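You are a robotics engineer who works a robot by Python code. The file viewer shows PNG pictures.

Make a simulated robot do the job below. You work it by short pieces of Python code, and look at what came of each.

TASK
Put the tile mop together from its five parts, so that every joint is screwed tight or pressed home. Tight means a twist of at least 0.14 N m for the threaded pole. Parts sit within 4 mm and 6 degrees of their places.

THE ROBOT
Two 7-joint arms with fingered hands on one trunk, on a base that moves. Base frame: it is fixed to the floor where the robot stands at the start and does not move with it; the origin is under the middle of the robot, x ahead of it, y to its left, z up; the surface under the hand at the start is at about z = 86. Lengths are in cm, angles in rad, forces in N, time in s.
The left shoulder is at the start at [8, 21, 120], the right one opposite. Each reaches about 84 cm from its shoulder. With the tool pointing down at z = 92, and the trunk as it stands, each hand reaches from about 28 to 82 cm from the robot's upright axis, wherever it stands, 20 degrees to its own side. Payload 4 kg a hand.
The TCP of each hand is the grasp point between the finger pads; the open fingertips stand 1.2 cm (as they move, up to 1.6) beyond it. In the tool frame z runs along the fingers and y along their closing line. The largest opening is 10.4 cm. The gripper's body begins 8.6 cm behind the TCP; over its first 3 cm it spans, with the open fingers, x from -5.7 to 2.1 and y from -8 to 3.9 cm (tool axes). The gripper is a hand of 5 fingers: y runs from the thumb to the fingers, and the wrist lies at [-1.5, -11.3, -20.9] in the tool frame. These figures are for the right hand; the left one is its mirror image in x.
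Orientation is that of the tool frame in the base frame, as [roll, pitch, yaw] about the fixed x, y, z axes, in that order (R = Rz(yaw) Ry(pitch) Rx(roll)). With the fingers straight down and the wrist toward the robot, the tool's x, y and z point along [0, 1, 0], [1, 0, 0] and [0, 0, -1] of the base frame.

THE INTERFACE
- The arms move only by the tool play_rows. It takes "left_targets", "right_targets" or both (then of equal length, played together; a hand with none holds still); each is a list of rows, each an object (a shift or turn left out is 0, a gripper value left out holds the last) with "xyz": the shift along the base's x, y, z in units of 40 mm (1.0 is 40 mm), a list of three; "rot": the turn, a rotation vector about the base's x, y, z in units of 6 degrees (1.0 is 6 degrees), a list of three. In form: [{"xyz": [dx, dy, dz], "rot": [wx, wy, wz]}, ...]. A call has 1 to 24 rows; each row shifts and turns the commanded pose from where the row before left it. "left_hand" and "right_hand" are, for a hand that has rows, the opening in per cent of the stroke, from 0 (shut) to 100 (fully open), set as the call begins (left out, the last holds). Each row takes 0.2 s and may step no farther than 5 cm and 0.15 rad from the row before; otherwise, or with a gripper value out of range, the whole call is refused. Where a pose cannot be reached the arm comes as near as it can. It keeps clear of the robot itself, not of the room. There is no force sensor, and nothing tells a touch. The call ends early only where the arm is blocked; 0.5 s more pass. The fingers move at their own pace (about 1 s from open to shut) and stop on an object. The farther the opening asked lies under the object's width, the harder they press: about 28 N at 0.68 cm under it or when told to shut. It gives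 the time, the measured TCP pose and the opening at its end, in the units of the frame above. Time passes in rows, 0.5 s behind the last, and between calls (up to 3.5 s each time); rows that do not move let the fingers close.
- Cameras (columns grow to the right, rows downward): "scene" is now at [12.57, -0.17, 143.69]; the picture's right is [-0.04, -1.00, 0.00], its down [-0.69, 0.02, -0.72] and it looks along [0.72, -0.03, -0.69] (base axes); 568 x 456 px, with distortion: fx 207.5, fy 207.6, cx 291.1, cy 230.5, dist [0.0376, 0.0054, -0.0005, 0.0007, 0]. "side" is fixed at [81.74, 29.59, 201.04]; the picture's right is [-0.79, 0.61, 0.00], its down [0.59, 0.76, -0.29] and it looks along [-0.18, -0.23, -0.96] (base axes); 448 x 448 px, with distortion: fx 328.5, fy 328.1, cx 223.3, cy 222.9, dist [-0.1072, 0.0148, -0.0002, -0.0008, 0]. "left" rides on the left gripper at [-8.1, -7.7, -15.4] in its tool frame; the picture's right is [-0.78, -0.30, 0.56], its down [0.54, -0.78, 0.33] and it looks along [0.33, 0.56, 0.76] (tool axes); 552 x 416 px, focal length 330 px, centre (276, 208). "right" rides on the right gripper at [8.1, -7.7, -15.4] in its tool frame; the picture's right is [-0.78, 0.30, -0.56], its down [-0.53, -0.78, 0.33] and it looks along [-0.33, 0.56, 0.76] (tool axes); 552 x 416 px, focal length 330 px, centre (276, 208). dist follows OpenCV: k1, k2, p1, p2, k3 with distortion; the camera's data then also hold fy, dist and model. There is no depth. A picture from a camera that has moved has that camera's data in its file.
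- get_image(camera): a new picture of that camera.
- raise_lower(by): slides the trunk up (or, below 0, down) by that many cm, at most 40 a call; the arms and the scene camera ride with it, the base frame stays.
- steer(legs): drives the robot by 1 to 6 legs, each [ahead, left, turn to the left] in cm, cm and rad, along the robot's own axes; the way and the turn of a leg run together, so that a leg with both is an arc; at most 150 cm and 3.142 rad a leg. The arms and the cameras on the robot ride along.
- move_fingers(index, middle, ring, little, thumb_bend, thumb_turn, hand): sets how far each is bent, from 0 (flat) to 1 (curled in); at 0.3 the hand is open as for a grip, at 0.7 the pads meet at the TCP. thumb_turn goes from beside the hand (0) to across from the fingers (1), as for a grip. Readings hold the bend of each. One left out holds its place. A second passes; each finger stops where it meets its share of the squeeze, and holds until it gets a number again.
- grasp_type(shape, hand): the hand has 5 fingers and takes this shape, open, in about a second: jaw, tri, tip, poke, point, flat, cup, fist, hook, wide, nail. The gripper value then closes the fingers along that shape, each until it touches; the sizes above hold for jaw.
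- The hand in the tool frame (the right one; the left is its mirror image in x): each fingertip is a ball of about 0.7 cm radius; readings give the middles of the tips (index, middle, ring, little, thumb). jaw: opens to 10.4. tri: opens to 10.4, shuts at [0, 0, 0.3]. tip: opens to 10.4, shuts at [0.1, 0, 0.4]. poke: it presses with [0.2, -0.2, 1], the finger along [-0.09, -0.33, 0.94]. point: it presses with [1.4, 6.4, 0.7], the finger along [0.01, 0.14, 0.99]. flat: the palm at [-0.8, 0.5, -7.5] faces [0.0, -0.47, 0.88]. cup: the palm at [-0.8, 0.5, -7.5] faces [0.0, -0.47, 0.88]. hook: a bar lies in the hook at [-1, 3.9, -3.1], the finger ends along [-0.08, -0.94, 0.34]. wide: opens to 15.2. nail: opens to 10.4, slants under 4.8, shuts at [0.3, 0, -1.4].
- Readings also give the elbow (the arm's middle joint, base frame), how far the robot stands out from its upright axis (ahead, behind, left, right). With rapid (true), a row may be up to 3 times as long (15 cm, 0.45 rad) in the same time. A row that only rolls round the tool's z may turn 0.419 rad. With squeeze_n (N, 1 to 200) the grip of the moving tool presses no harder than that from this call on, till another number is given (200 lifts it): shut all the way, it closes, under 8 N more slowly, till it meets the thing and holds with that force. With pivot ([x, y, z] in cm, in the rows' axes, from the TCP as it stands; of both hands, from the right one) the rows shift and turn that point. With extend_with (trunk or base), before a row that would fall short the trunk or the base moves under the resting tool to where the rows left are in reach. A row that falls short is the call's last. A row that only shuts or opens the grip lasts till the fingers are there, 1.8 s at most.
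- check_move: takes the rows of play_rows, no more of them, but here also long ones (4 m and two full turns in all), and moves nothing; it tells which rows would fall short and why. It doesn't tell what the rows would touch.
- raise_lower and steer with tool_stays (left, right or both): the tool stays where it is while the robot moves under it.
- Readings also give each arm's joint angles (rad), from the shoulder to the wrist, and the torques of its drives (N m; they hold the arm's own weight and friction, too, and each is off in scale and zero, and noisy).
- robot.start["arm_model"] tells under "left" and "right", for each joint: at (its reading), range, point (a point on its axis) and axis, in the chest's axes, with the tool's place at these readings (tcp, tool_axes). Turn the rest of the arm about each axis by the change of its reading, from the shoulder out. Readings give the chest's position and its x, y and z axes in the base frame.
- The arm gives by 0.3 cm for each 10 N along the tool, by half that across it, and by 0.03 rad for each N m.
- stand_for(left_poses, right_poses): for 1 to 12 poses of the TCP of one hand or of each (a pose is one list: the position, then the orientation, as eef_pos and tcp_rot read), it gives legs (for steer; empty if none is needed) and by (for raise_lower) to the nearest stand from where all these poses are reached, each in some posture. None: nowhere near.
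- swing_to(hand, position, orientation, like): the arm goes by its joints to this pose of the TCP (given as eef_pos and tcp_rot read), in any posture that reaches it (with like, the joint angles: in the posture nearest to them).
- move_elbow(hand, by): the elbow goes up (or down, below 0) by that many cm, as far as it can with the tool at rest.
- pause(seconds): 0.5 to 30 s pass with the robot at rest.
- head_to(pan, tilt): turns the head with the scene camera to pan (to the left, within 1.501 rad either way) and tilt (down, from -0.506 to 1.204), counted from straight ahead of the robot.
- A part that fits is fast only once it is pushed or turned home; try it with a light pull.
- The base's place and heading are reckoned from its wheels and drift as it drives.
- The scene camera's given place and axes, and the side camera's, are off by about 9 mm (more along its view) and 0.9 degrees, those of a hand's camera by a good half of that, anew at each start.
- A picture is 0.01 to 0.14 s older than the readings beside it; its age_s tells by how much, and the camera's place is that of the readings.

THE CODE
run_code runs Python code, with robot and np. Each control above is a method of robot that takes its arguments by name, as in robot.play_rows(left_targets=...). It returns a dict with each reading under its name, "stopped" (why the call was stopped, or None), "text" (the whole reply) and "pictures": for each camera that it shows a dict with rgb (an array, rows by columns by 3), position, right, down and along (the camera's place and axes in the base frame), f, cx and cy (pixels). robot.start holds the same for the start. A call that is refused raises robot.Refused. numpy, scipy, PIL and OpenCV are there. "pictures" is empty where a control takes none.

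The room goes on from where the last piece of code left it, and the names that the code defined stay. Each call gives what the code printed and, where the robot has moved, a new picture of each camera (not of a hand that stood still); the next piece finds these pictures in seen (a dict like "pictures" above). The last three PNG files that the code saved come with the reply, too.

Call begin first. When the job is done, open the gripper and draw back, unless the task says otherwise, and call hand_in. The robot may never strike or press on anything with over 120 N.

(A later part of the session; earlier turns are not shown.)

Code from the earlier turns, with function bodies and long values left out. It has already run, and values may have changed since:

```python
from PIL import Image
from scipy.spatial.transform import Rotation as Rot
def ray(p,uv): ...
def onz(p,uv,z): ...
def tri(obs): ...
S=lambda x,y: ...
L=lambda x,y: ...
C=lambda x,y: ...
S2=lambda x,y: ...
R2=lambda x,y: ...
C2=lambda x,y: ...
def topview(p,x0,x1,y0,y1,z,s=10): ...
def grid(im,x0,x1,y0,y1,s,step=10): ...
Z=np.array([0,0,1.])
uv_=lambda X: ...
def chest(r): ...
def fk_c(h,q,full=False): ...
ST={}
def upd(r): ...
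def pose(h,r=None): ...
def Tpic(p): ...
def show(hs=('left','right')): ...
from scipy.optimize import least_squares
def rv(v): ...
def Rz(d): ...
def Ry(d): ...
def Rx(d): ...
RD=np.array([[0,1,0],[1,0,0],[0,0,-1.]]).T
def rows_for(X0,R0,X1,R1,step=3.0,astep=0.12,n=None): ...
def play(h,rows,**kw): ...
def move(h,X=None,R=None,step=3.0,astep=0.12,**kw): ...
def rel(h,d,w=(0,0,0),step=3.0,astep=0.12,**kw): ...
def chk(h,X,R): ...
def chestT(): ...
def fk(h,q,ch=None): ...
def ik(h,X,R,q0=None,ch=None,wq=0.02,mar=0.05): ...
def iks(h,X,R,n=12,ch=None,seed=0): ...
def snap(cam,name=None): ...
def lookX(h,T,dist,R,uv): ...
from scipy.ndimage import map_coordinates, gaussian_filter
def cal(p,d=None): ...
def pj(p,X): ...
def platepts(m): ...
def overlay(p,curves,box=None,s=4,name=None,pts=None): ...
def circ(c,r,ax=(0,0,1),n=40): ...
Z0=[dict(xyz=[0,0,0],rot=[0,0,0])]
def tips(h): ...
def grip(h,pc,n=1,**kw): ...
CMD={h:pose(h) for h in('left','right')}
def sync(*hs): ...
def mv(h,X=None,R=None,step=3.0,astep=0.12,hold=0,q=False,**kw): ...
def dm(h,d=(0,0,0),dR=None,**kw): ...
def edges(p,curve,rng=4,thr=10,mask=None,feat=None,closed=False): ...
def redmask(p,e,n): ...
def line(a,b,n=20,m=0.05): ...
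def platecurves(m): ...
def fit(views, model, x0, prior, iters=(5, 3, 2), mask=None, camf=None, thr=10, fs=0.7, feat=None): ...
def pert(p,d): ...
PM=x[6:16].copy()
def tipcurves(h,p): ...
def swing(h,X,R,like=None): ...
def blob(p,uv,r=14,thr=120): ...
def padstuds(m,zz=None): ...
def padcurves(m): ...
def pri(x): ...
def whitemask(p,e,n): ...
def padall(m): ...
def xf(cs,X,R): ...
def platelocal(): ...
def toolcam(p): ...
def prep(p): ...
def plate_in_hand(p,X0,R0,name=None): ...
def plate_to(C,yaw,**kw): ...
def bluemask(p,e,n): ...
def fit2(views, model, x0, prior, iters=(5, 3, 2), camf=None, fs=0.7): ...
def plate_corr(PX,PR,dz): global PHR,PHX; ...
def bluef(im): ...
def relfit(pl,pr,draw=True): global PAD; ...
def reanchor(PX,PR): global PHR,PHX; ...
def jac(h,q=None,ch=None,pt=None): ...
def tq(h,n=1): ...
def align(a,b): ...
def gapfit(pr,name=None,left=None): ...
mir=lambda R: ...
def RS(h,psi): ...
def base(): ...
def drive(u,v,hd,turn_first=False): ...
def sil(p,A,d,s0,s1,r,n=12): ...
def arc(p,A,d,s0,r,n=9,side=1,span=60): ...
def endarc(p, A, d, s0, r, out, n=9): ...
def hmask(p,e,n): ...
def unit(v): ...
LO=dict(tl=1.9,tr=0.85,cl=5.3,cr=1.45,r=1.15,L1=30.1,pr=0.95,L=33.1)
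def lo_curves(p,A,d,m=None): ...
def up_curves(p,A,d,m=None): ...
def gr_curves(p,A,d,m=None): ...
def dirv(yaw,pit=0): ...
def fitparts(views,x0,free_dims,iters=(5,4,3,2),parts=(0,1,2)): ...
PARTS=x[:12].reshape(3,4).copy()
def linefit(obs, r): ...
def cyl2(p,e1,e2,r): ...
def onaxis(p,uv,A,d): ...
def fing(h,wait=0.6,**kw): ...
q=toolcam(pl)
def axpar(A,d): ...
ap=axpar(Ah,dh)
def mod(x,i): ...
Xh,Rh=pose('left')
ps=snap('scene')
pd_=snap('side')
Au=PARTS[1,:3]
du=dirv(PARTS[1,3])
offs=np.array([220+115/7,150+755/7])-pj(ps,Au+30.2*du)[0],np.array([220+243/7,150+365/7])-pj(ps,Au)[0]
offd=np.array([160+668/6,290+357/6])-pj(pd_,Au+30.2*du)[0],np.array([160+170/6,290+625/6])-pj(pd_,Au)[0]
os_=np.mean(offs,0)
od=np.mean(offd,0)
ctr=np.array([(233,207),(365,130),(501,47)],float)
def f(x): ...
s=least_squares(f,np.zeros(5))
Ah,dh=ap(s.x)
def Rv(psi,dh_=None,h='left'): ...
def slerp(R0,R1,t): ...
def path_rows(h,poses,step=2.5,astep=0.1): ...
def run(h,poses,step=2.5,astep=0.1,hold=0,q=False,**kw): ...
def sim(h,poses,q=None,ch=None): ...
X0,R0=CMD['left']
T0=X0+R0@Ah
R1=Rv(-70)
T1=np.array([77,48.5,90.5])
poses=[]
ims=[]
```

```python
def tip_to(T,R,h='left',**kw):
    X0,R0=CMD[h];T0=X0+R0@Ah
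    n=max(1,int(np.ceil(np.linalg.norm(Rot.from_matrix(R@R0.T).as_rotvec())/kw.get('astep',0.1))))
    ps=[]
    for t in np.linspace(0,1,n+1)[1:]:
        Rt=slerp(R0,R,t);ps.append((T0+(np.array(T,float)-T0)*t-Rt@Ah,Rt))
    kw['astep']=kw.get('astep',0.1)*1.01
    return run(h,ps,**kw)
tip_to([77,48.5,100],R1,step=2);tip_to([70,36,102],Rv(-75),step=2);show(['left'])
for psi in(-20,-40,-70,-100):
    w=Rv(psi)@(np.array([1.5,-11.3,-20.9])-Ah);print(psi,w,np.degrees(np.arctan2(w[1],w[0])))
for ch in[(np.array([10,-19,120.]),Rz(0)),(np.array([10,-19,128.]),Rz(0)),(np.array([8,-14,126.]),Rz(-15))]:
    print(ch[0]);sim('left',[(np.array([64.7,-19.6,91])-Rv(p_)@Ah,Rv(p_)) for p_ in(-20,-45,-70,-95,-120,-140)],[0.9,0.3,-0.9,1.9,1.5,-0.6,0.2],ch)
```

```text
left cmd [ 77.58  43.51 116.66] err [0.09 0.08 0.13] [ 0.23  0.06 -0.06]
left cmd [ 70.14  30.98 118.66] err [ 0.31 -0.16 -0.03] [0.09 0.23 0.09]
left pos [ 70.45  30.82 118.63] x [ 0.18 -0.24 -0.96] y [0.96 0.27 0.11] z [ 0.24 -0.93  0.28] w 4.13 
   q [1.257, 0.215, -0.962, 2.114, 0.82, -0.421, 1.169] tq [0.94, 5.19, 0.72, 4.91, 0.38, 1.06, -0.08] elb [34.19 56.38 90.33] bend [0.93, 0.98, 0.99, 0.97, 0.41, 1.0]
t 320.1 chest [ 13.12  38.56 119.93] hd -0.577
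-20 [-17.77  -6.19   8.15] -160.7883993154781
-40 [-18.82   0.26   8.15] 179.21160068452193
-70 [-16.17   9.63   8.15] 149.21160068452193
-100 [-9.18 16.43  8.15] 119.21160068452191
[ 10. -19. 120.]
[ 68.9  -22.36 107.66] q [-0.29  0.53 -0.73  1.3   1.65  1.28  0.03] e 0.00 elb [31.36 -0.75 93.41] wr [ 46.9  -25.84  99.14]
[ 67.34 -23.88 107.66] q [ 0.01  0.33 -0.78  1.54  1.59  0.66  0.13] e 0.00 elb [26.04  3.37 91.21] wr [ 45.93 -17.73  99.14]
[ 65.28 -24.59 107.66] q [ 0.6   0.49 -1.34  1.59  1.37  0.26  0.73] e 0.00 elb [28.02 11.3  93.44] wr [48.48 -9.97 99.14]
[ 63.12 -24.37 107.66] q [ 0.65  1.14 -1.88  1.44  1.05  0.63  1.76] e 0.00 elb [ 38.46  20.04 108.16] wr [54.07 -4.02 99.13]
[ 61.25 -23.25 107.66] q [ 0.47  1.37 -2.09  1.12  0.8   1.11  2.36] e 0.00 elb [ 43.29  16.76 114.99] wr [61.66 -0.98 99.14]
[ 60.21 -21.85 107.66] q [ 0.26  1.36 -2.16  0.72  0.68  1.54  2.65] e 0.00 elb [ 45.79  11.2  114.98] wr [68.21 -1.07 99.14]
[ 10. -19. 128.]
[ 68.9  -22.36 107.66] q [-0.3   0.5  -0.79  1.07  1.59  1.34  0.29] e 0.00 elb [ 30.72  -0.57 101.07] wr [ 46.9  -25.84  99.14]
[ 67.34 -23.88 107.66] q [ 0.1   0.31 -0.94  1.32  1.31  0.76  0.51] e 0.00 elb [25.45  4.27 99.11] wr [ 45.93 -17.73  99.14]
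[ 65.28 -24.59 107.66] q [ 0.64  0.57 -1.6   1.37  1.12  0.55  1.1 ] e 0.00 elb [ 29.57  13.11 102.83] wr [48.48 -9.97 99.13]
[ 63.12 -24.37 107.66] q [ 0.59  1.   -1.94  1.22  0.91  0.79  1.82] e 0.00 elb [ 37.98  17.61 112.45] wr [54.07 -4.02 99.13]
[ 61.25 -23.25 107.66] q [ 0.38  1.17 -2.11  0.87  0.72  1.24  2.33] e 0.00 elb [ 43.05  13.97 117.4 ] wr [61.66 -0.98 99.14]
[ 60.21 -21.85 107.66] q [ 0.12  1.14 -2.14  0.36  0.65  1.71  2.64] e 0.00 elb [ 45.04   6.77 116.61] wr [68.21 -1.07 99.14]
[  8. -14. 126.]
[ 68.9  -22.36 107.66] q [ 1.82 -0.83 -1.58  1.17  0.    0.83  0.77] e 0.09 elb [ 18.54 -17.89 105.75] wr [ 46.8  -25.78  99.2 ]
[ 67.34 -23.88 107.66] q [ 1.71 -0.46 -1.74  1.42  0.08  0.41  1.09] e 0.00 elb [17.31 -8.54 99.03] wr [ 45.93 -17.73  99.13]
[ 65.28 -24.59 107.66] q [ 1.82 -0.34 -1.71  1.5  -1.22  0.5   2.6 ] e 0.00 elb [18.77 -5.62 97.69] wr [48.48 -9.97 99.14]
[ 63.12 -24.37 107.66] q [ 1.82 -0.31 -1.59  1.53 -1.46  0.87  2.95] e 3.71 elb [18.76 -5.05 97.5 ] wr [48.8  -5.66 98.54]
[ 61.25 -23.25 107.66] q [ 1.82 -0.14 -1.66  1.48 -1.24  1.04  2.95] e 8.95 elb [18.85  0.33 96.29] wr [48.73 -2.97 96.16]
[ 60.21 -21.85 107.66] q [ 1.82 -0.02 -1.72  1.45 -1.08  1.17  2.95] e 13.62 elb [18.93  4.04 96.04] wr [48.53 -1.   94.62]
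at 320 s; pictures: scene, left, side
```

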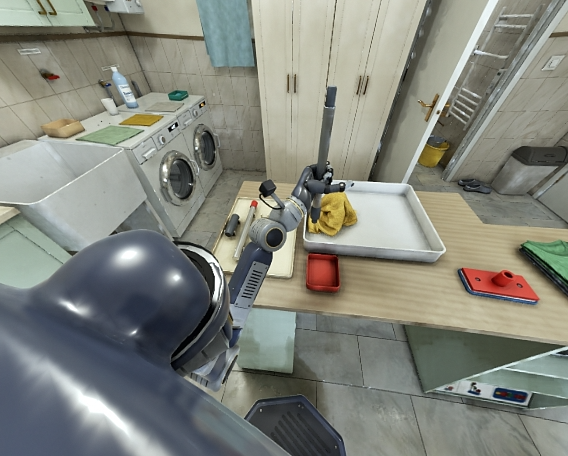

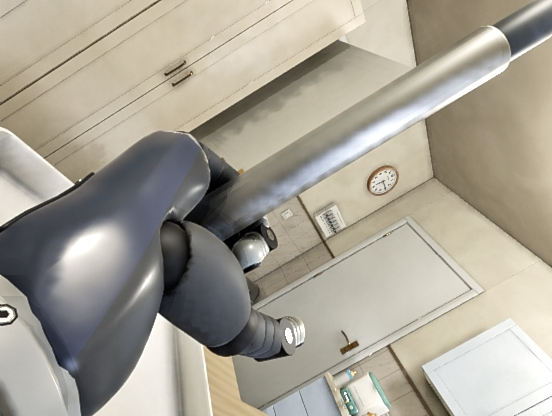

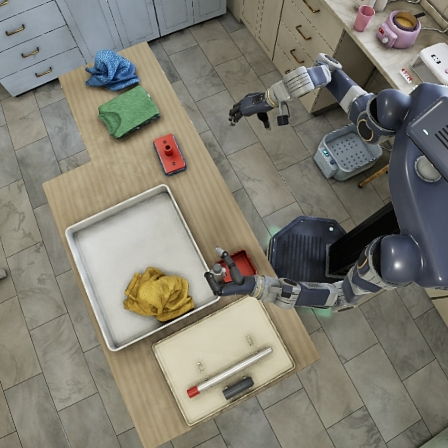

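```python
upd(robot.raise_lower(by=10));sync()
upd(robot.head_to(pan=0.0,tilt=0.8))
drive(10.5,-19.5,0,turn_first=True);show()
snap('left')
```

```text
base [  9.1 -21.   -0.9]
left pos [ 61.83   3.02 128.63] x [ 0.28 -0.11 -0.96] y [0.66 0.74 0.11] z [ 0.7  -0.66  0.27] w 4.13 
   q [1.285, 0.22, -0.993, 2.114, 0.813, -0.414, 1.18] tq [0.24, 4.66, 0.85, 5.05, 0.26, 1.11, 0.02] elb [ 17.44   5.68 100.6 ] bend [0.93, 0.98, 0.99, 0.97, 0.41, 1.0]
right pos [ 54.42 -44.59 117.79] x [0.03 1.   0.  ] y [ 1.   -0.03  0.  ] z [ 0.  0. -1.] w 9.61 
   q [0.984, 1.332, -1.012, 2.047, 1.051, -1.765, 0.799] tq [-0.24, 9.9, 3.71, -1.4, -0.69, 0.72, -0.05] elb [ 31.   -67.27 121.93] bend [0.32, 0.3, 0.3, 0.3, 0.33, 0.97]
t 331.5 chest [  9.33 -20.96 130.03] hd -0.015999999999999986
at 332 s; pictures: scene, right, left, side
```

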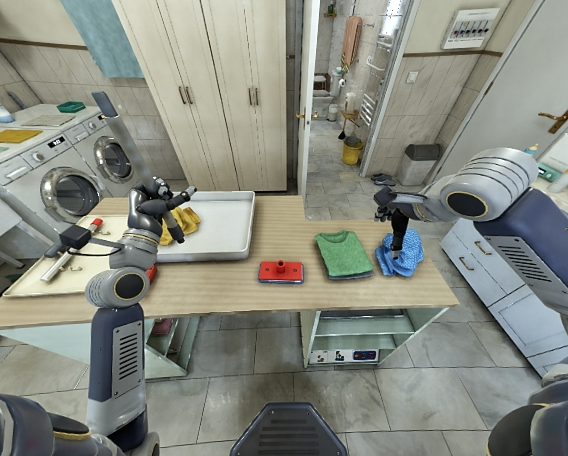

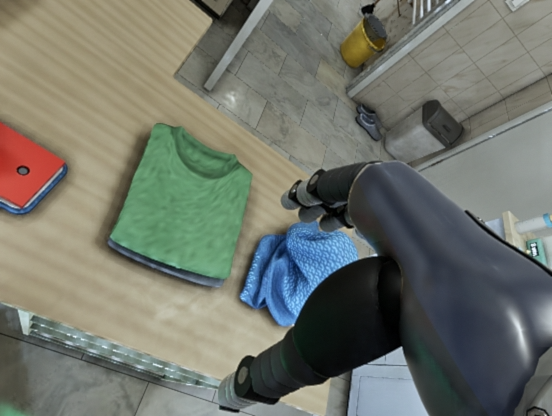

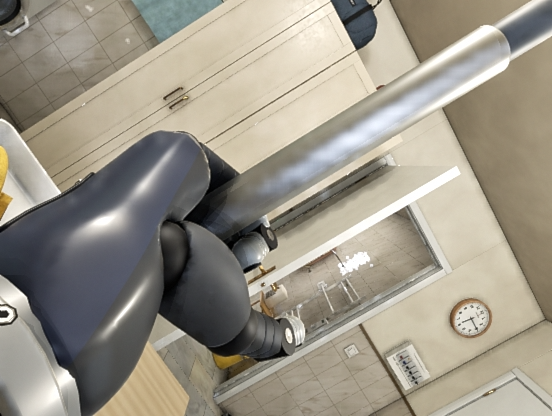

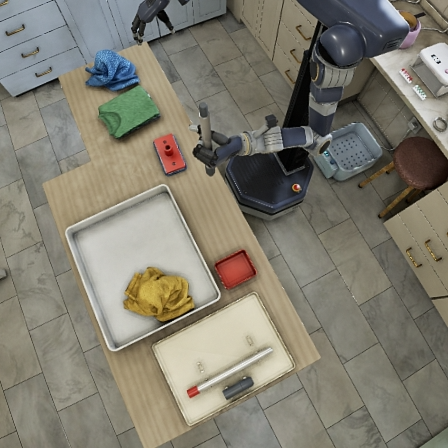

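```python
ps=snap('scene');g=onz(ps,(281,264),91.9);print(g)
vs=[]
for i,(R,d_,uv) in enumerate([(Rz(15)@RD,32,(150,150)),(Rz(70)@RD,31,(152,150)),(Rz(70)@Ry(-30)@RD,32,(125,230))]):
    X=lookX('right',[g[0],g[1],88],d_,R,uv);mv('right',X,R,hold=1);vs.append(prep(snap('right','H%d'%i)));print(ST['r']['right_joint angles'])
Image.fromarray(np.hstack([p['rgb'] for p in vs])).save('a.png')
```

```text
[ 64.41 -18.39  91.9 ]
right cmd [ 57.8  -30.19  99.47] err [-0.01  0.26 -0.11] [-0.19  0.04  0.08]
[0.719, 0.983, -1.511, 1.854, 0.557, -1.312, 0.791]
right cmd [ 70.26 -30.08  98.58] err [0.   0.13 0.08] [-0.26  0.22 -0.14]
[0.412, 1.206, -1.274, 0.927, 1.587, -1.134, -0.887]
right cmd [ 68.16 -30.33  99.14] err [-0.21  0.2   0.22] [ 0.01 -0.13 -0.26]
[0.654, 0.873, -1.077, 1.073, 1.841, -1.058, -1.319]
at 342 s; pictures: scene, right, side, a.png
```

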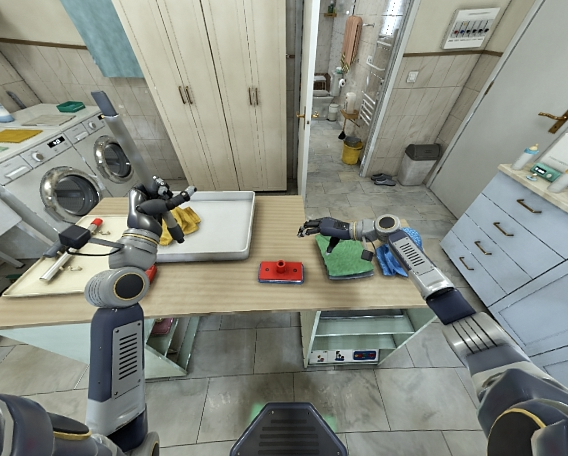

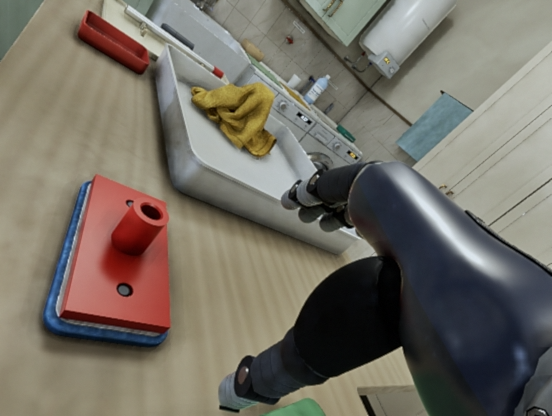

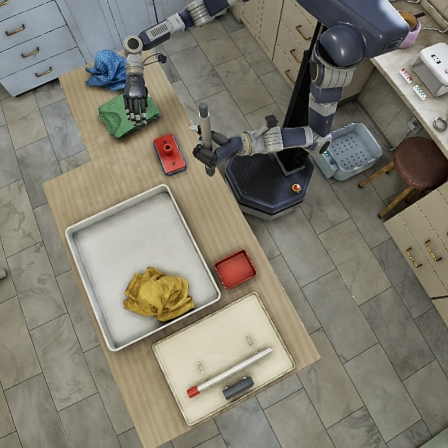

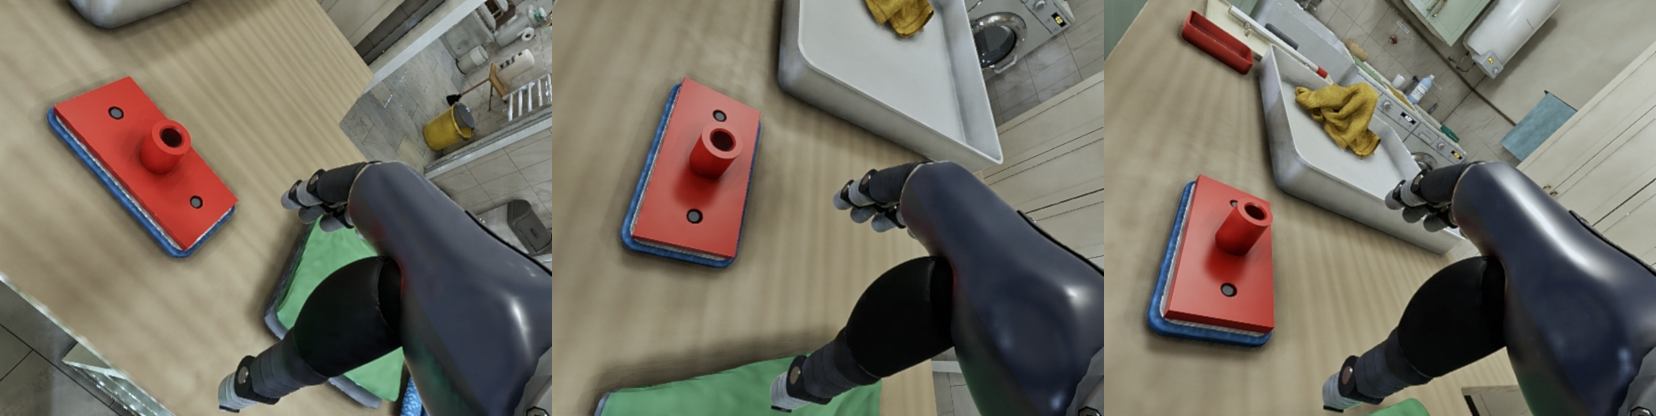

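```python
vc=[cal(p) for p in vs]
a=tri([(vc[0],(116,113)),(vc[1],(168,116))])[0];b=tri([(vc[0],(196,202)),(vc[1],(142,216)),(vc[2],(124,290))])[0]
HD=np.r_[(a+b)[:2]/2,87.98,np.degrees(np.arctan2(*(a-b)[1::-1]))];print(a,b,HD)
SH,SR=4.0,1.58
def headcurves(p,H,sock=True,inner=True):
    m=np.r_[H[:4],PM[4:]];c=platecurves(m);out=[(a,redmask,None,10) for a in c[:6]]
    if inner: out.append((c[6],redmask,None,10))
    if sock: out+=[(a,redmask,None,8) for a in sil(p,H[:3],Z,0.3,SH-.1,SR,8)]
    return out
def headfit(views,H0,iters=(6,4,3,2),zs=0.1,inner=True):
    camf=lambda x,i:pert(views[i],x[4+6*i:10+6*i])
    sig=np.r_[1,1,zs,5,np.tile([.07]*3+[.002]*3,len(views))];x0=np.r_[H0,np.zeros(6*len(views))]
    mod=lambda x,i:headcurves(camf(x,i),x[:4],False,inner)
    x,s,E=fit2(views,mod,x0,lambda x:(x-x0)/sig,iters=iters,camf=camf)
    return x[:4],[camf(x,i) for i in range(len(views))]
HD,cs=headfit(vc,HD);print(HD)
overlay(cs[2],[c[0] for c in headcurves(cs[2],HD)]+[circ(HD[:3]+[0,0,SH],SR)],(30,160,190,350),5,'a.png')
mv('right',[67,-37,99.5])
tip_to([HD[0],HD[1],108],Rv(-40),step=2.5);show(['left'])
```

```text
[ 65.16 -13.32  87.52] [ 64.47 -23.89  87.8 ] [ 64.81 -18.6   87.98  86.23]
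[ 64.7  -18.66  87.9   87.34]
right cmd [ 67.  -37.   99.5] err [-0.19 -0.02  0.06] [ 0.12 -0.17 -0.26]
left cmd [ 67.7  -22.69 124.66] err [-0.02  0.34 -0.14] [-0.17  0.16  0.09]
left pos [ 67.68 -22.35 124.52] x [ 0.28 -0.1  -0.95] y [0.63 0.77 0.11] z [ 0.73 -0.63  0.28] w 4.13 
   q [-0.068, 0.367, -0.6, 1.723, -1.258, -0.682, 2.875] tq [0.51, 8.95, 0.89, 5.89, -0.66, 0.47, -0.08] elb [ 26.82   0.42 101.62] bend [0.93, 0.99, 0.99, 0.97, 0.41, 1.0]
t 349.2 chest [  9.41 -20.96 129.98] hd -0.015999999999999986
at 349 s; pictures: scene, right, left, side, a.png
```

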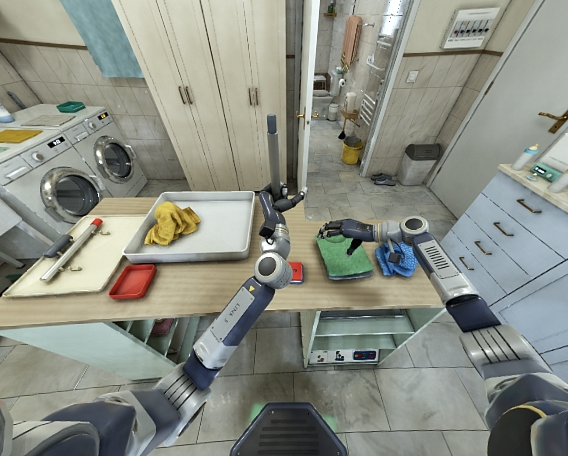

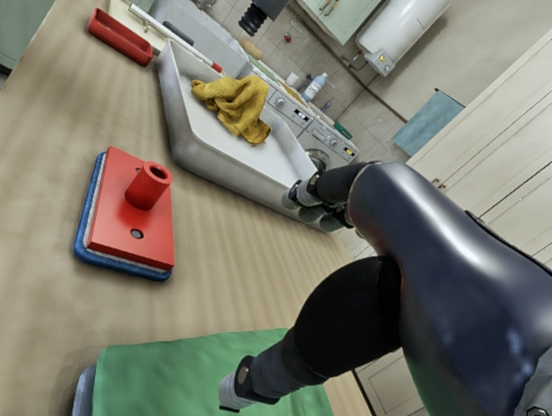

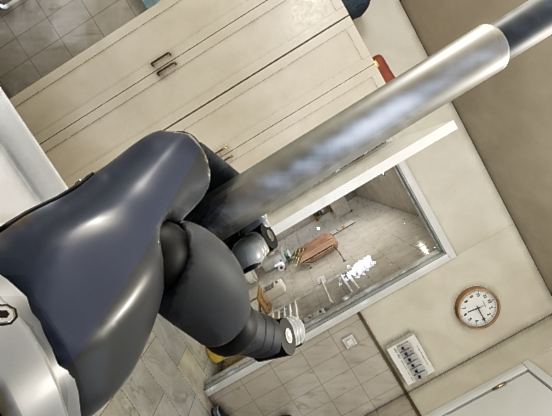

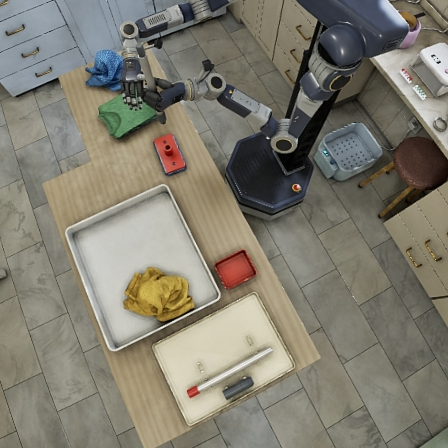

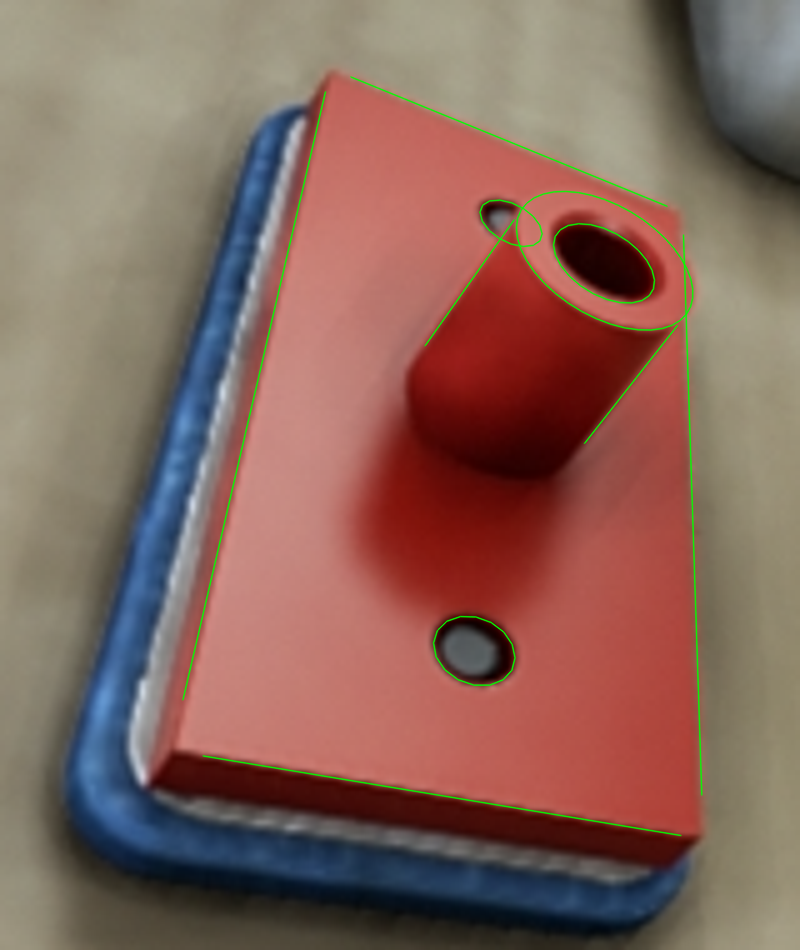

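```python
X,R=CMD['left'];q,e=ik('left',X,R,[0.1,0.31,-0.94,1.32,1.31,0.76,0.51]);print(q,e)
q0=np.array(ST['r']['left_joint angles'])
for t in np.linspace(0,1,6):
    x_,r_,pts=fk('left',q0+(q-q0)*t);print(x_+r_@Ah,x_+r_@(Ah+33*dh))
```

```text
[ 0.12  0.46 -0.88  1.7   1.94  0.79 -0.21] 7.264957972964156e-05
[ 64.36 -18.35 108.04] [ 64.38 -18.23 141.04]
[ 62.67 -23.87 106.39] [ 63.44 -30.6  138.68]
[ 62.07 -28.83 109.83] [ 55.13 -33.81 141.71]
[ 63.06 -29.34 115.08] [ 50.47 -28.19 145.56]
[ 65.4  -24.48 115.42] [ 53.99 -21.32 146.22]
[ 64.7  -18.65 108.  ] [ 64.7  -18.66 141.  ]
at 349 s; pictures: none, as the robot has not moved
```

```python
mv('right',[66,-43,100])
swing('left',X,R,q);tips('left')
a=snap('left')
for psi in(-30,-130):
    ps_=[(np.array([HD[0],HD[1],91])-Rv(p_)@Ah,Rv(p_)) for p_ in np.linspace(-40,psi,4)]
    print(robot.check_move(left_targets=path_rows('left',ps_,20,0.6))['text'])
```

```text
right cmd [ 66. -43. 100.] err [0.17 0.19 0.31] [ 0.12 -0.17 -0.26]
Traceback (most recent call last):
  File "code65", line 3, in <module>
    swing('left',X,R,q);tips('left')
    ~~~~~^^^^^^^^^^^^^^
  File "code19", line 5, in swing
    r=upd(robot.swing_to(**kw));CMD[h]=(np.array(X,float),R)
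          ~~~~~~~~~~~~~~^^^^^^
Refused: it found no way there; nothing moved
at 354 s; pictures: scene, right, side
```

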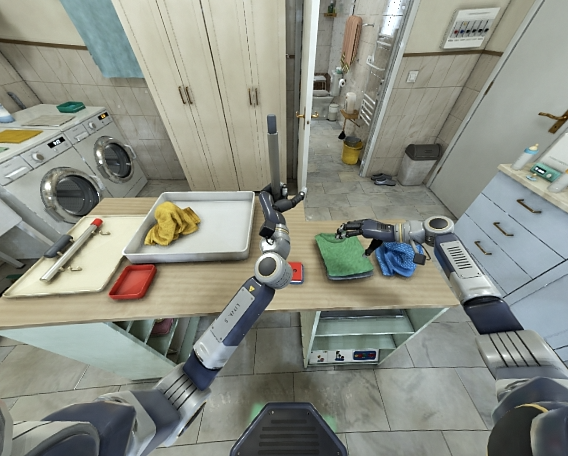

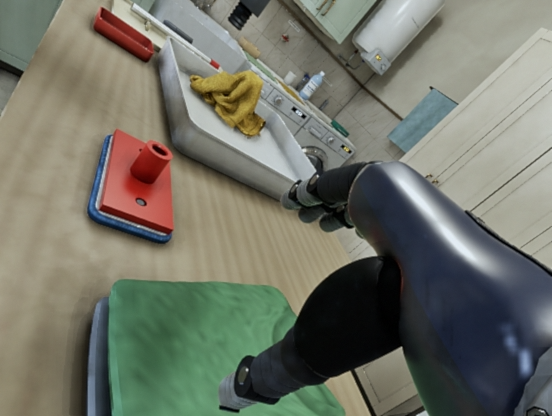

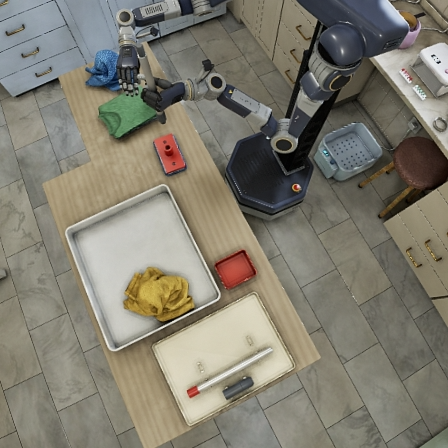

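```python
def jpath(h,q1,n=16,q0=None):
    q0=np.array(ST['r'][h+'_joint angles']) if q0 is None else q0
    Xc,Rc_=CMD[h];x0_,r0_,_=fk(h,q0);out=[]
    for t in np.linspace(0,1,n+1)[1:]:
        x_,r_,_=fk(h,q0+(np.array(q1)-q0)*t);out.append((x_+(Xc-x0_)*(1-t),slerp(np.eye(3),Rc_@r0_.T,1-t)@r_))
    return out
ps_=jpath('left',q,20)
for k in range(0,20,5):
    run('left',ps_[k:k+5],step=1.5,astep=0.07);print(ST['r']['left_joint angles'])
tips('left')
```

```text
left cmd [ 63.04 -34.05 121.98] err [-0.22 -0.12  0.05] [-0.05  0.38 -0.08]
[0.105, 0.447, -0.857, 1.721, -0.581, -0.367, 2.302]
left cmd [ 57.15 -35.98 128.06] err [-0.03  0.07 -0.04] [ 0.15 -0.02  0.15]
[-0.082, 0.379, -0.599, 1.716, -0.6, 0.058, 2.224]
left cmd [ 59.73 -29.3  132.43] err [-0.05 -0.12  0.08] [-0.   -0.1   0.06]
[-0.871, 0.353, 0.386, 1.71, -0.148, 0.23, 1.571]
left cmd [ 67.71 -22.71 124.71] err [ 0.13 -0.04 -0.14] [-0.14  0.09 -0.13]
[-1.447, 0.672, 1.274, 1.709, -0.065, 0.0, 1.051]
left fingers w 4.13 [[-0.59, -1.3, -4.48], [0.98, -0.91, -5.63], [2.34, -1.22, -6.07], [3.6, -1.2, -6.33], [1.18, -3.74, 0.23]] [0.93, 0.99, 0.99, 0.97, 0.41, 1.0]
at 366 s; pictures: scene, left, side
```

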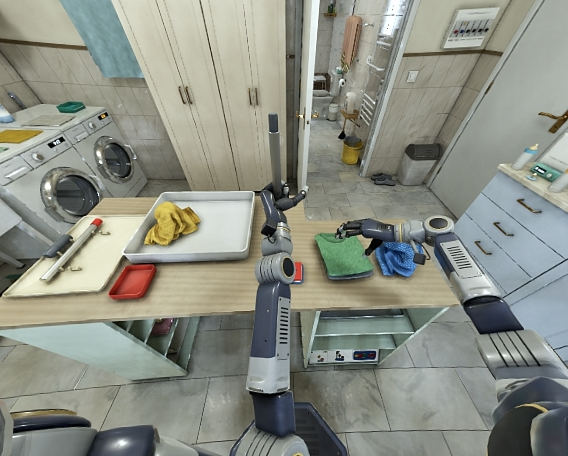

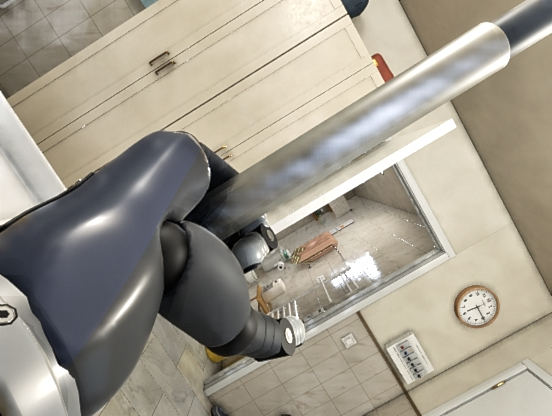

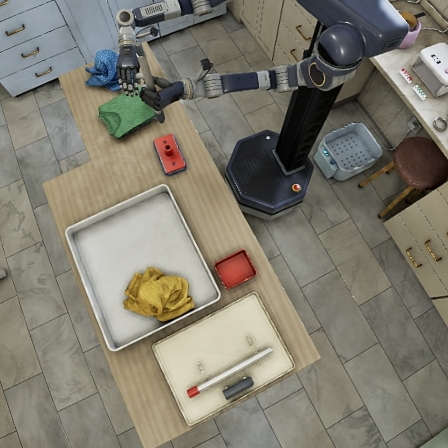

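```python
q0=np.array(ST['r']['left_joint angles'])
for t in np.linspace(0,1,5):
    x_,r_,pts=fk('left',q0+(q-q0)*t);print(x_,x_+r_@Ah,x_+r_@(Ah+33*dh),pts[3])
try:
    swing('left',X,R,q)
except robot.Refused as e: print(e)
```

```text
[ 67.49 -22.9  124.8 ] [ 64.49 -18.86 108.14] [ 64.51 -18.87 141.14] [ 17.34 -18.66 106.13]
[ 65.11 -20.85 138.72] [ 68.57 -18.5  121.83] [ 56.18 -15.44 152.26] [ 23.86 -15.18 104.67]
[ 62.94 -20.22 142.89] [ 68.74 -18.73 126.55] [ 52.26 -14.13 154.77] [ 28.23  -9.67 103.59]
[ 64.64 -21.28 138.18] [ 68.13 -19.46 121.23] [ 55.83 -15.35 151.57] [ 29.94  -3.37 102.91]
[ 67.56 -22.87 124.66] [ 64.56 -18.82 108.  ] [ 64.55 -18.84 141.  ] [ 29.11   2.45 102.53]
it found no way there; nothing moved
at 369 s; pictures: scene, side
```

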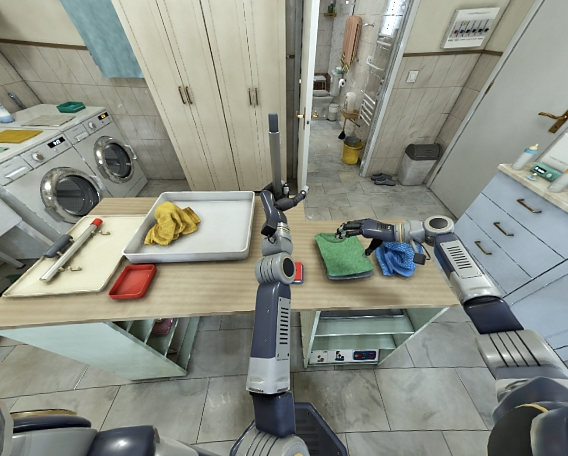

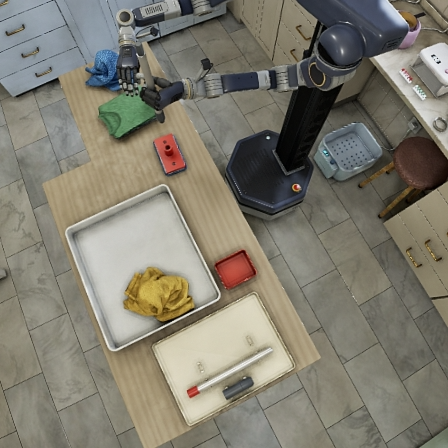

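```python
def simq(h,poses,q=None,every=1,ch=None):
    q=np.array(ST['r'][h+'_joint angles'] if q is None else q)
    for k,(X,R) in enumerate(poses):
        for it in range(3):
            x_,r_,pts=fk(h,q,ch);J=jac(h,q,ch);e=np.r_[(X-x_)/100,Rot.from_matrix(R@r_.T).as_rotvec()]
            q=q+J.T@np.linalg.solve(J@J.T+1e-5*np.eye(6),e)
        if (k+1)%every==0: print(k,np.array(X),q,'elb',pts[3],'wr',pts[5])
    return q
pp=lambda z,psi:(np.array([HD[0],HD[1],z])-Rv(psi)@Ah,Rv(psi))
ps_=[pp(z,-40) for z in np.linspace(108,92,17)[1:]]+[pp(92,p_) for p_ in np.linspace(-40,-130,33)[1:]]
simq('left',ps_,every=4)
print(robot.check_move(left_targets=path_rows('left',ps_[3::4],20,0.6))['text'])
```

```text
3 [ 67.7  -22.69 120.66] [-1.47  0.58  1.31  1.63 -0.02  0.11  1.09] elb [ 16.79 -16.53 104.65] wr [ 45.84 -18.42 112.13]
7 [ 67.7  -22.69 116.66] [-1.49  0.51  1.33  1.54  0.    0.23  1.13] elb [ 16.35 -14.77 103.63] wr [ 45.84 -18.42 108.13]
11 [ 67.7  -22.69 112.66] [-1.48  0.46  1.33  1.44  0.02  0.35  1.17] elb [ 16.25 -13.27 102.86] wr [ 45.84 -18.42 104.13]
15 [ 67.7  -22.69 108.66] [-1.45  0.42  1.31  1.31  0.03  0.47  1.21] elb [ 16.53 -12.12 102.34] wr [ 45.84 -18.42 100.13]
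19 [ 66.86 -23.2  108.66] [-1.27  0.24  1.03  1.37 -0.07  0.38  1.51] elb [ 17.32  -6.59 100.6 ] wr [ 46.25 -14.75 100.13]
23 [ 65.93 -23.53 108.66] [-0.87  0.16  0.64  1.38 -0.51  0.4   2.1 ] elb [ 18.32  -3.48 100.13] wr [ 47.37 -11.22 100.13]
27 [ 64.96 -23.68 108.66] [-0.62  0.17  0.48  1.35 -0.97  0.58  2.6 ] elb [ 19.49  -3.1  100.16] wr [ 49.15  -7.98 100.14]
31 [ 63.97 -23.63 108.66] [-0.47  0.24  0.45  1.28 -1.2   0.84  2.84] elb [ 21.52  -3.55 100.42] wr [ 51.53  -5.15 100.14]
35 [ 63.01 -23.39 108.66] [-0.35  0.33  0.42  1.17 -1.32  1.11  2.96] elb [ 24.39  -3.91 101.02] wr [ 54.42  -2.84 100.14]
39 [ 62.12 -22.97 108.66] [-0.24  0.44  0.39  1.03 -1.4   1.35  3.02] elb [ 27.83  -3.85 102.07] wr [ 57.7   -1.14 100.14]
43 [ 61.33 -22.38 108.66] [-0.14  0.57  0.34  0.84 -1.45  1.57  3.03] elb [ 31.58  -3.31 103.73] wr [ 61.26  -0.11 100.14]
47 [ 60.67 -21.65 108.66] [-0.07  0.72  0.28  0.59 -1.5   1.76  2.99] elb [ 35.63  -2.42 106.29] wr [ 64.94   0.21 100.14]
every row is in reach
left fingertips at the last pose, as now bent (base frame): [[58.0, -29.2, 107.8], [58.8, -29.3, 106.0], [58.8, -29.1, 104.5], [58.8, -29.3, 103.3], [52.5, -30.5, 107.1]]
at 371 s; pictures: scene, side
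```

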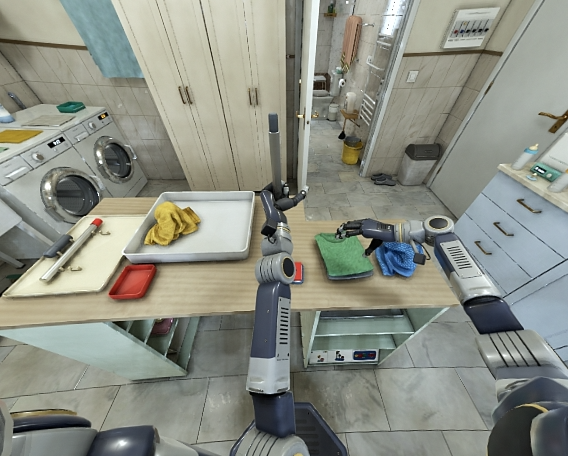

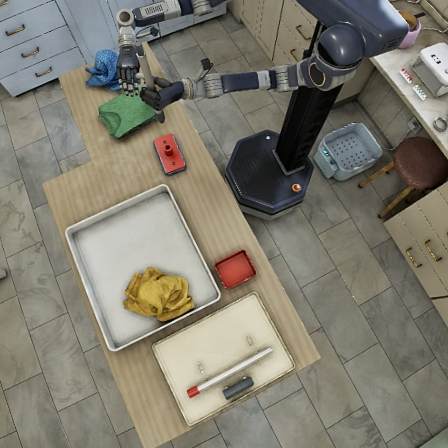

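```python
Ro=Rz(75)@Ry(-45)@RD
mv('right',[66,-36,97.5],Ro,hold=1);show(['right'])
tip_to([HD[0],HD[1],96],Rv(-40),step=2,hold=1)
obs=[]
def look(name=None):
    p=prep(snap('right',name));p['LX'],p['LR']=pose('left');p['CX'],p['CR']=CMD['left'];return p
for psi in(-40,-70,-100,-130):
    tip_to([HD[0],HD[1],96],Rv(psi),astep=0.08,hold=1);print(ST['r']['left_joint angles']);obs.append(look())
ims=[overlay(cal(p),lo_curves(cal(p),p['LX']+p['LR']@Ah,p['LR']@dh)[:6],(60,0,340,330),2) for p in obs]
Image.fromarray(np.vstack([np.hstack(ims[:2]),np.hstack(ims[2:])])).save('a.png')
```

```text
right cmd [ 66.  -36.   97.5] err [-0.07 -0.07  0.37] [ 0.01 -0.   -0.16]
right pos [ 65.93 -36.07  97.87] x [-0.97  0.26 -0.  ] y [0.18 0.68 0.71] z [ 0.18  0.68 -0.71] w 9.61 
   q [0.698, 0.808, -0.944, 0.805, 2.098, -1.367, -1.724] tq [-0.15, 13.29, 2.7, 3.94, 1.07, -0.07, 0.02] elb [ 31.09 -56.97 108.64] bend [0.32, 0.3, 0.3, 0.3, 0.33, 0.97]
t 374.0 chest [  9.26 -21.13 129.96] hd -0.015999999999999986
left cmd [ 67.7  -22.69 112.66] err [ 0.   -0.01  0.17] [ 0.01  0.16 -0.11]
left cmd [ 67.7  -22.69 112.66] err [ 0.01 -0.03  0.2 ] [ 0.01  0.16 -0.11]
[-1.504, 0.471, 1.361, 1.45, -0.014, 0.34, 1.189]
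left cmd [ 65.28 -23.65 112.66] err [-0.09 -0.01 -0.04] [ 0.1   0.13 -0.25]
[-0.431, 0.145, 0.195, 1.501, -0.949, 0.379, 2.632]
left cmd [ 62.71 -23.27 112.66] err [-0.09  0.01 -0.05] [ 0.    0.21 -0.13]
[0.407, 0.387, -0.635, 1.274, -0.983, 0.902, 3.011]
left cmd [ 60.67 -21.65 112.66] err [ 0.09 -0.14 -0.19] [-0.12  0.24 -0.61]
[0.339, 0.775, -0.803, 0.778, -0.714, 1.461, 3.014]
at 385 s; pictures: scene, right, left, side, a.png
```

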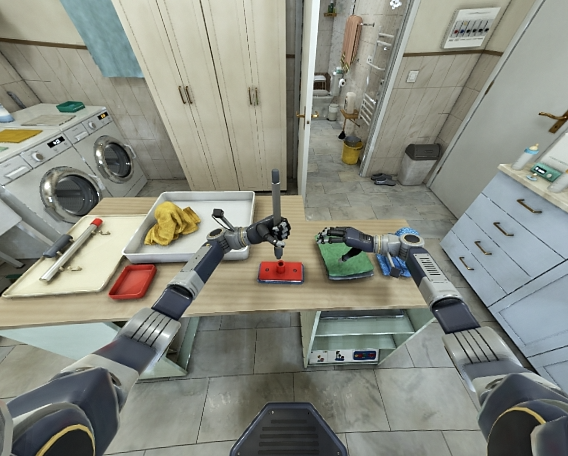

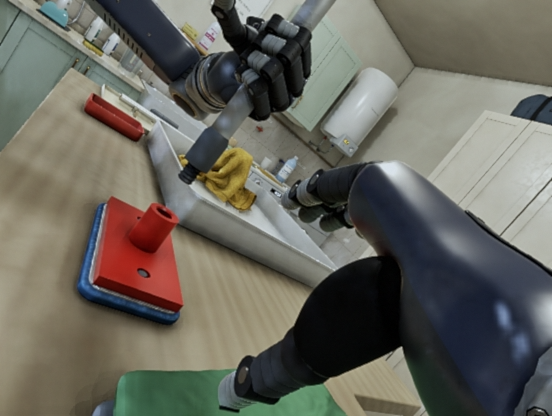

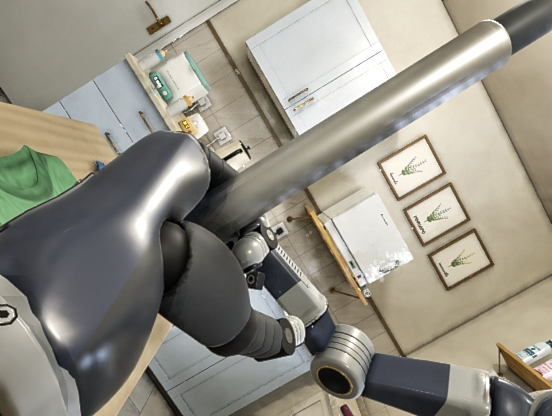

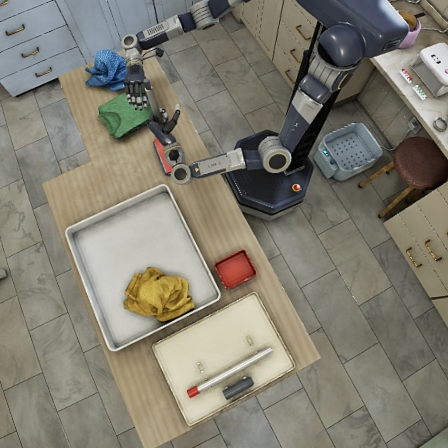

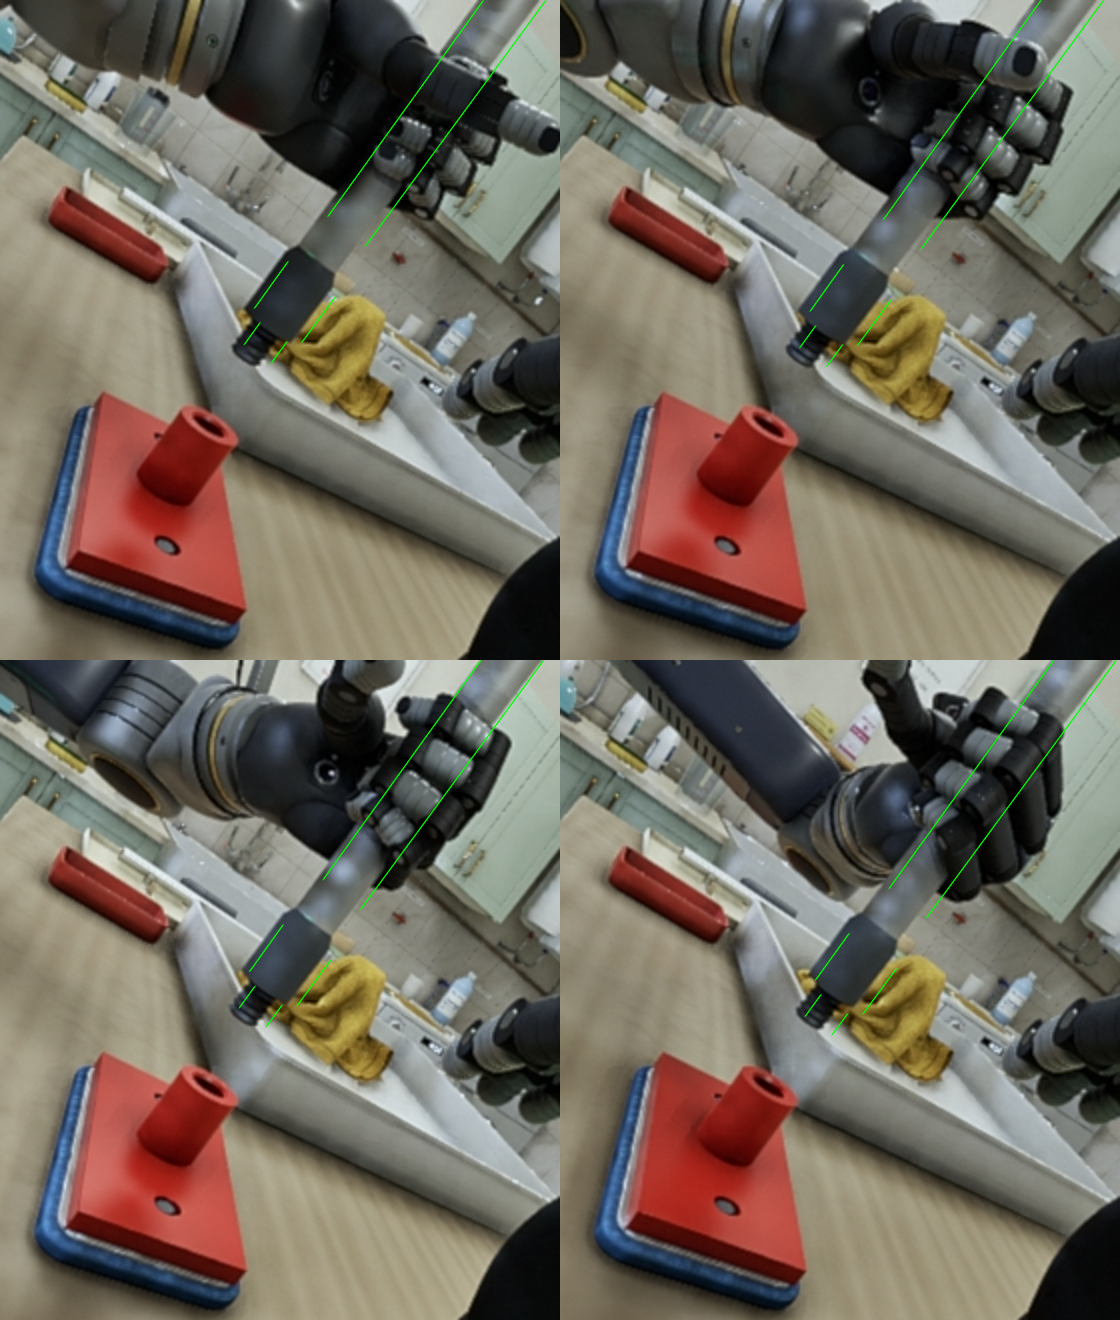

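```python
def darkmask(p,e,n):
    out=np.zeros(len(e),bool)
    for s_ in(-2.5,2.5):
        xy=e+s_*n; c=np.stack([map_coordinates(p['_f'][...,k],[xy[:,1],xy[:,0]],order=1,mode='nearest') for k in range(3)],1)
        out|=(c.max(1)<105)&(c.max(1)-c.min(1)<25)
    return out
def lo_low(p,A,d):
    m=LO
    return [(c,darkmask,None,8) for c in sil(p,A,d,.25,m['tl']-.5,m['tr'],4)+sil(p,A,d,m['tl'],m['cl']-.2,m['cr'],10)+[endarc(p,A,d,0,m['tr']-.15,-1,5)]]+[(c,None,None,6) for c in sil(p,A,d,6.4,9,1.1,6)+sil(p,A,d,18.5,22,1.1,6)]+[(arc(p,A,d,5.9,1.15,7,span=50),None,None,10)]
def inhand_fit(obs,A0,d0,curvef,own=None,ownf=None,iters=(6,4,3,2),H0=None,fixed=(),offs=0.25,use_cmd=False):
    ap=axpar(A0,d0);H0=HD if H0 is None else H0
    vs=[cal(p) for p in obs]+([toolcam(own)] if own is not None else []);n=len(obs)
    # x: 5 pole, 4 head, 3 arm offset, per view 6 (left pose noise) + 6 (camera noise)
    camf=lambda x,i:pert(vs[i],x[12+12*i+6:12+12*i+12]) if i<n else vs[i]
    def W(x,i):
        A,d=ap(x[:5]);e=x[12+12*i:12+12*i+6];R=rv(e[3:])@obs[i]['LR'];return obs[i]['LX']+x[9:12]+e[:3]+R@A,R@d
    def mod(x,i):
        p=camf(x,i)
        if i==n: return ownf(p,*ap(x[:5]))
        return curvef(p,*W(x,i))+(headcurves(p,H0+x[5:9]) if not fixed else fixed(p,x[5:9]))
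    sig=np.r_[1,1,1,.1,.1,.3,.3,.05,1,[offs]*3,np.tile([.08]*3+[.002]*3+[.08]*3+[.002]*3,n)]
    x,s,E=fit2(vs,mod,np.zeros(len(sig)),lambda x:x/sig,iters=iters,camf=camf)
    A,d=ap(x[:5])
    return dict(A=A,d=d,H=H0+x[5:9],off=x[9:12],W=[W(x,i) for i in range(n)],cam=[camf(x,i) for i in range(len(vs))],cur=[[c[0] for c in mod(x,i)] for i in range(len(vs))],E=E,x=x)
def lo_own(q,A,d): return [(c,None,None,6) for c in sil(q,A,d,18.5,30,1.1,20)+sil(q,A,d,30.5,31.5,.89,3)+[arc(q,A,d,30.1,1.1)]]
own=prep(snap('left'))
fr=inhand_fit(obs,Ah,dh,lo_low,own,lo_own,iters=(8,6,4,3,2))
print(fr['A'],fr['d'].round(3),fr['H'],fr['off'],Ah,dh.round(3));print(fr['W'])
ims=[overlay(fr['cam'][i],fr['cur'][i],(70,0,340,330),3,None,fr['E'][i][0][fr['E'][i][2]]) for i in(0,3)]
Image.fromarray(np.hstack(ims)).save('a.png')
overlay(fr['cam'][4],fr['cur'][4],(180,0,552,280),2,'b.png',fr['E'][4][0][fr['E'][4][2]]);
```

```text
[14.51 -1.34 -9.88] [-0.95  0.13  0.28] [ 64.88 -18.38  87.89  87.61] [ 0.27 -0.   -0.04] [14.66 -0.61 -9.36] [-0.95  0.11  0.28]
[(array([ 64.1 , -18.91,  96.06]), array([0.01, 0.02, 1.  ])), (array([ 64.03, -18.41,  95.78]), array([0.02, 0.01, 1.  ])), (array([ 64.27, -18.02,  95.82]), array([ 0.02, -0.  ,  1.  ])), (array([ 64.7 , -17.93,  95.77]), array([ 0.02, -0.01,  1.  ]))]
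at 387 s; pictures: a.png, b.png
```

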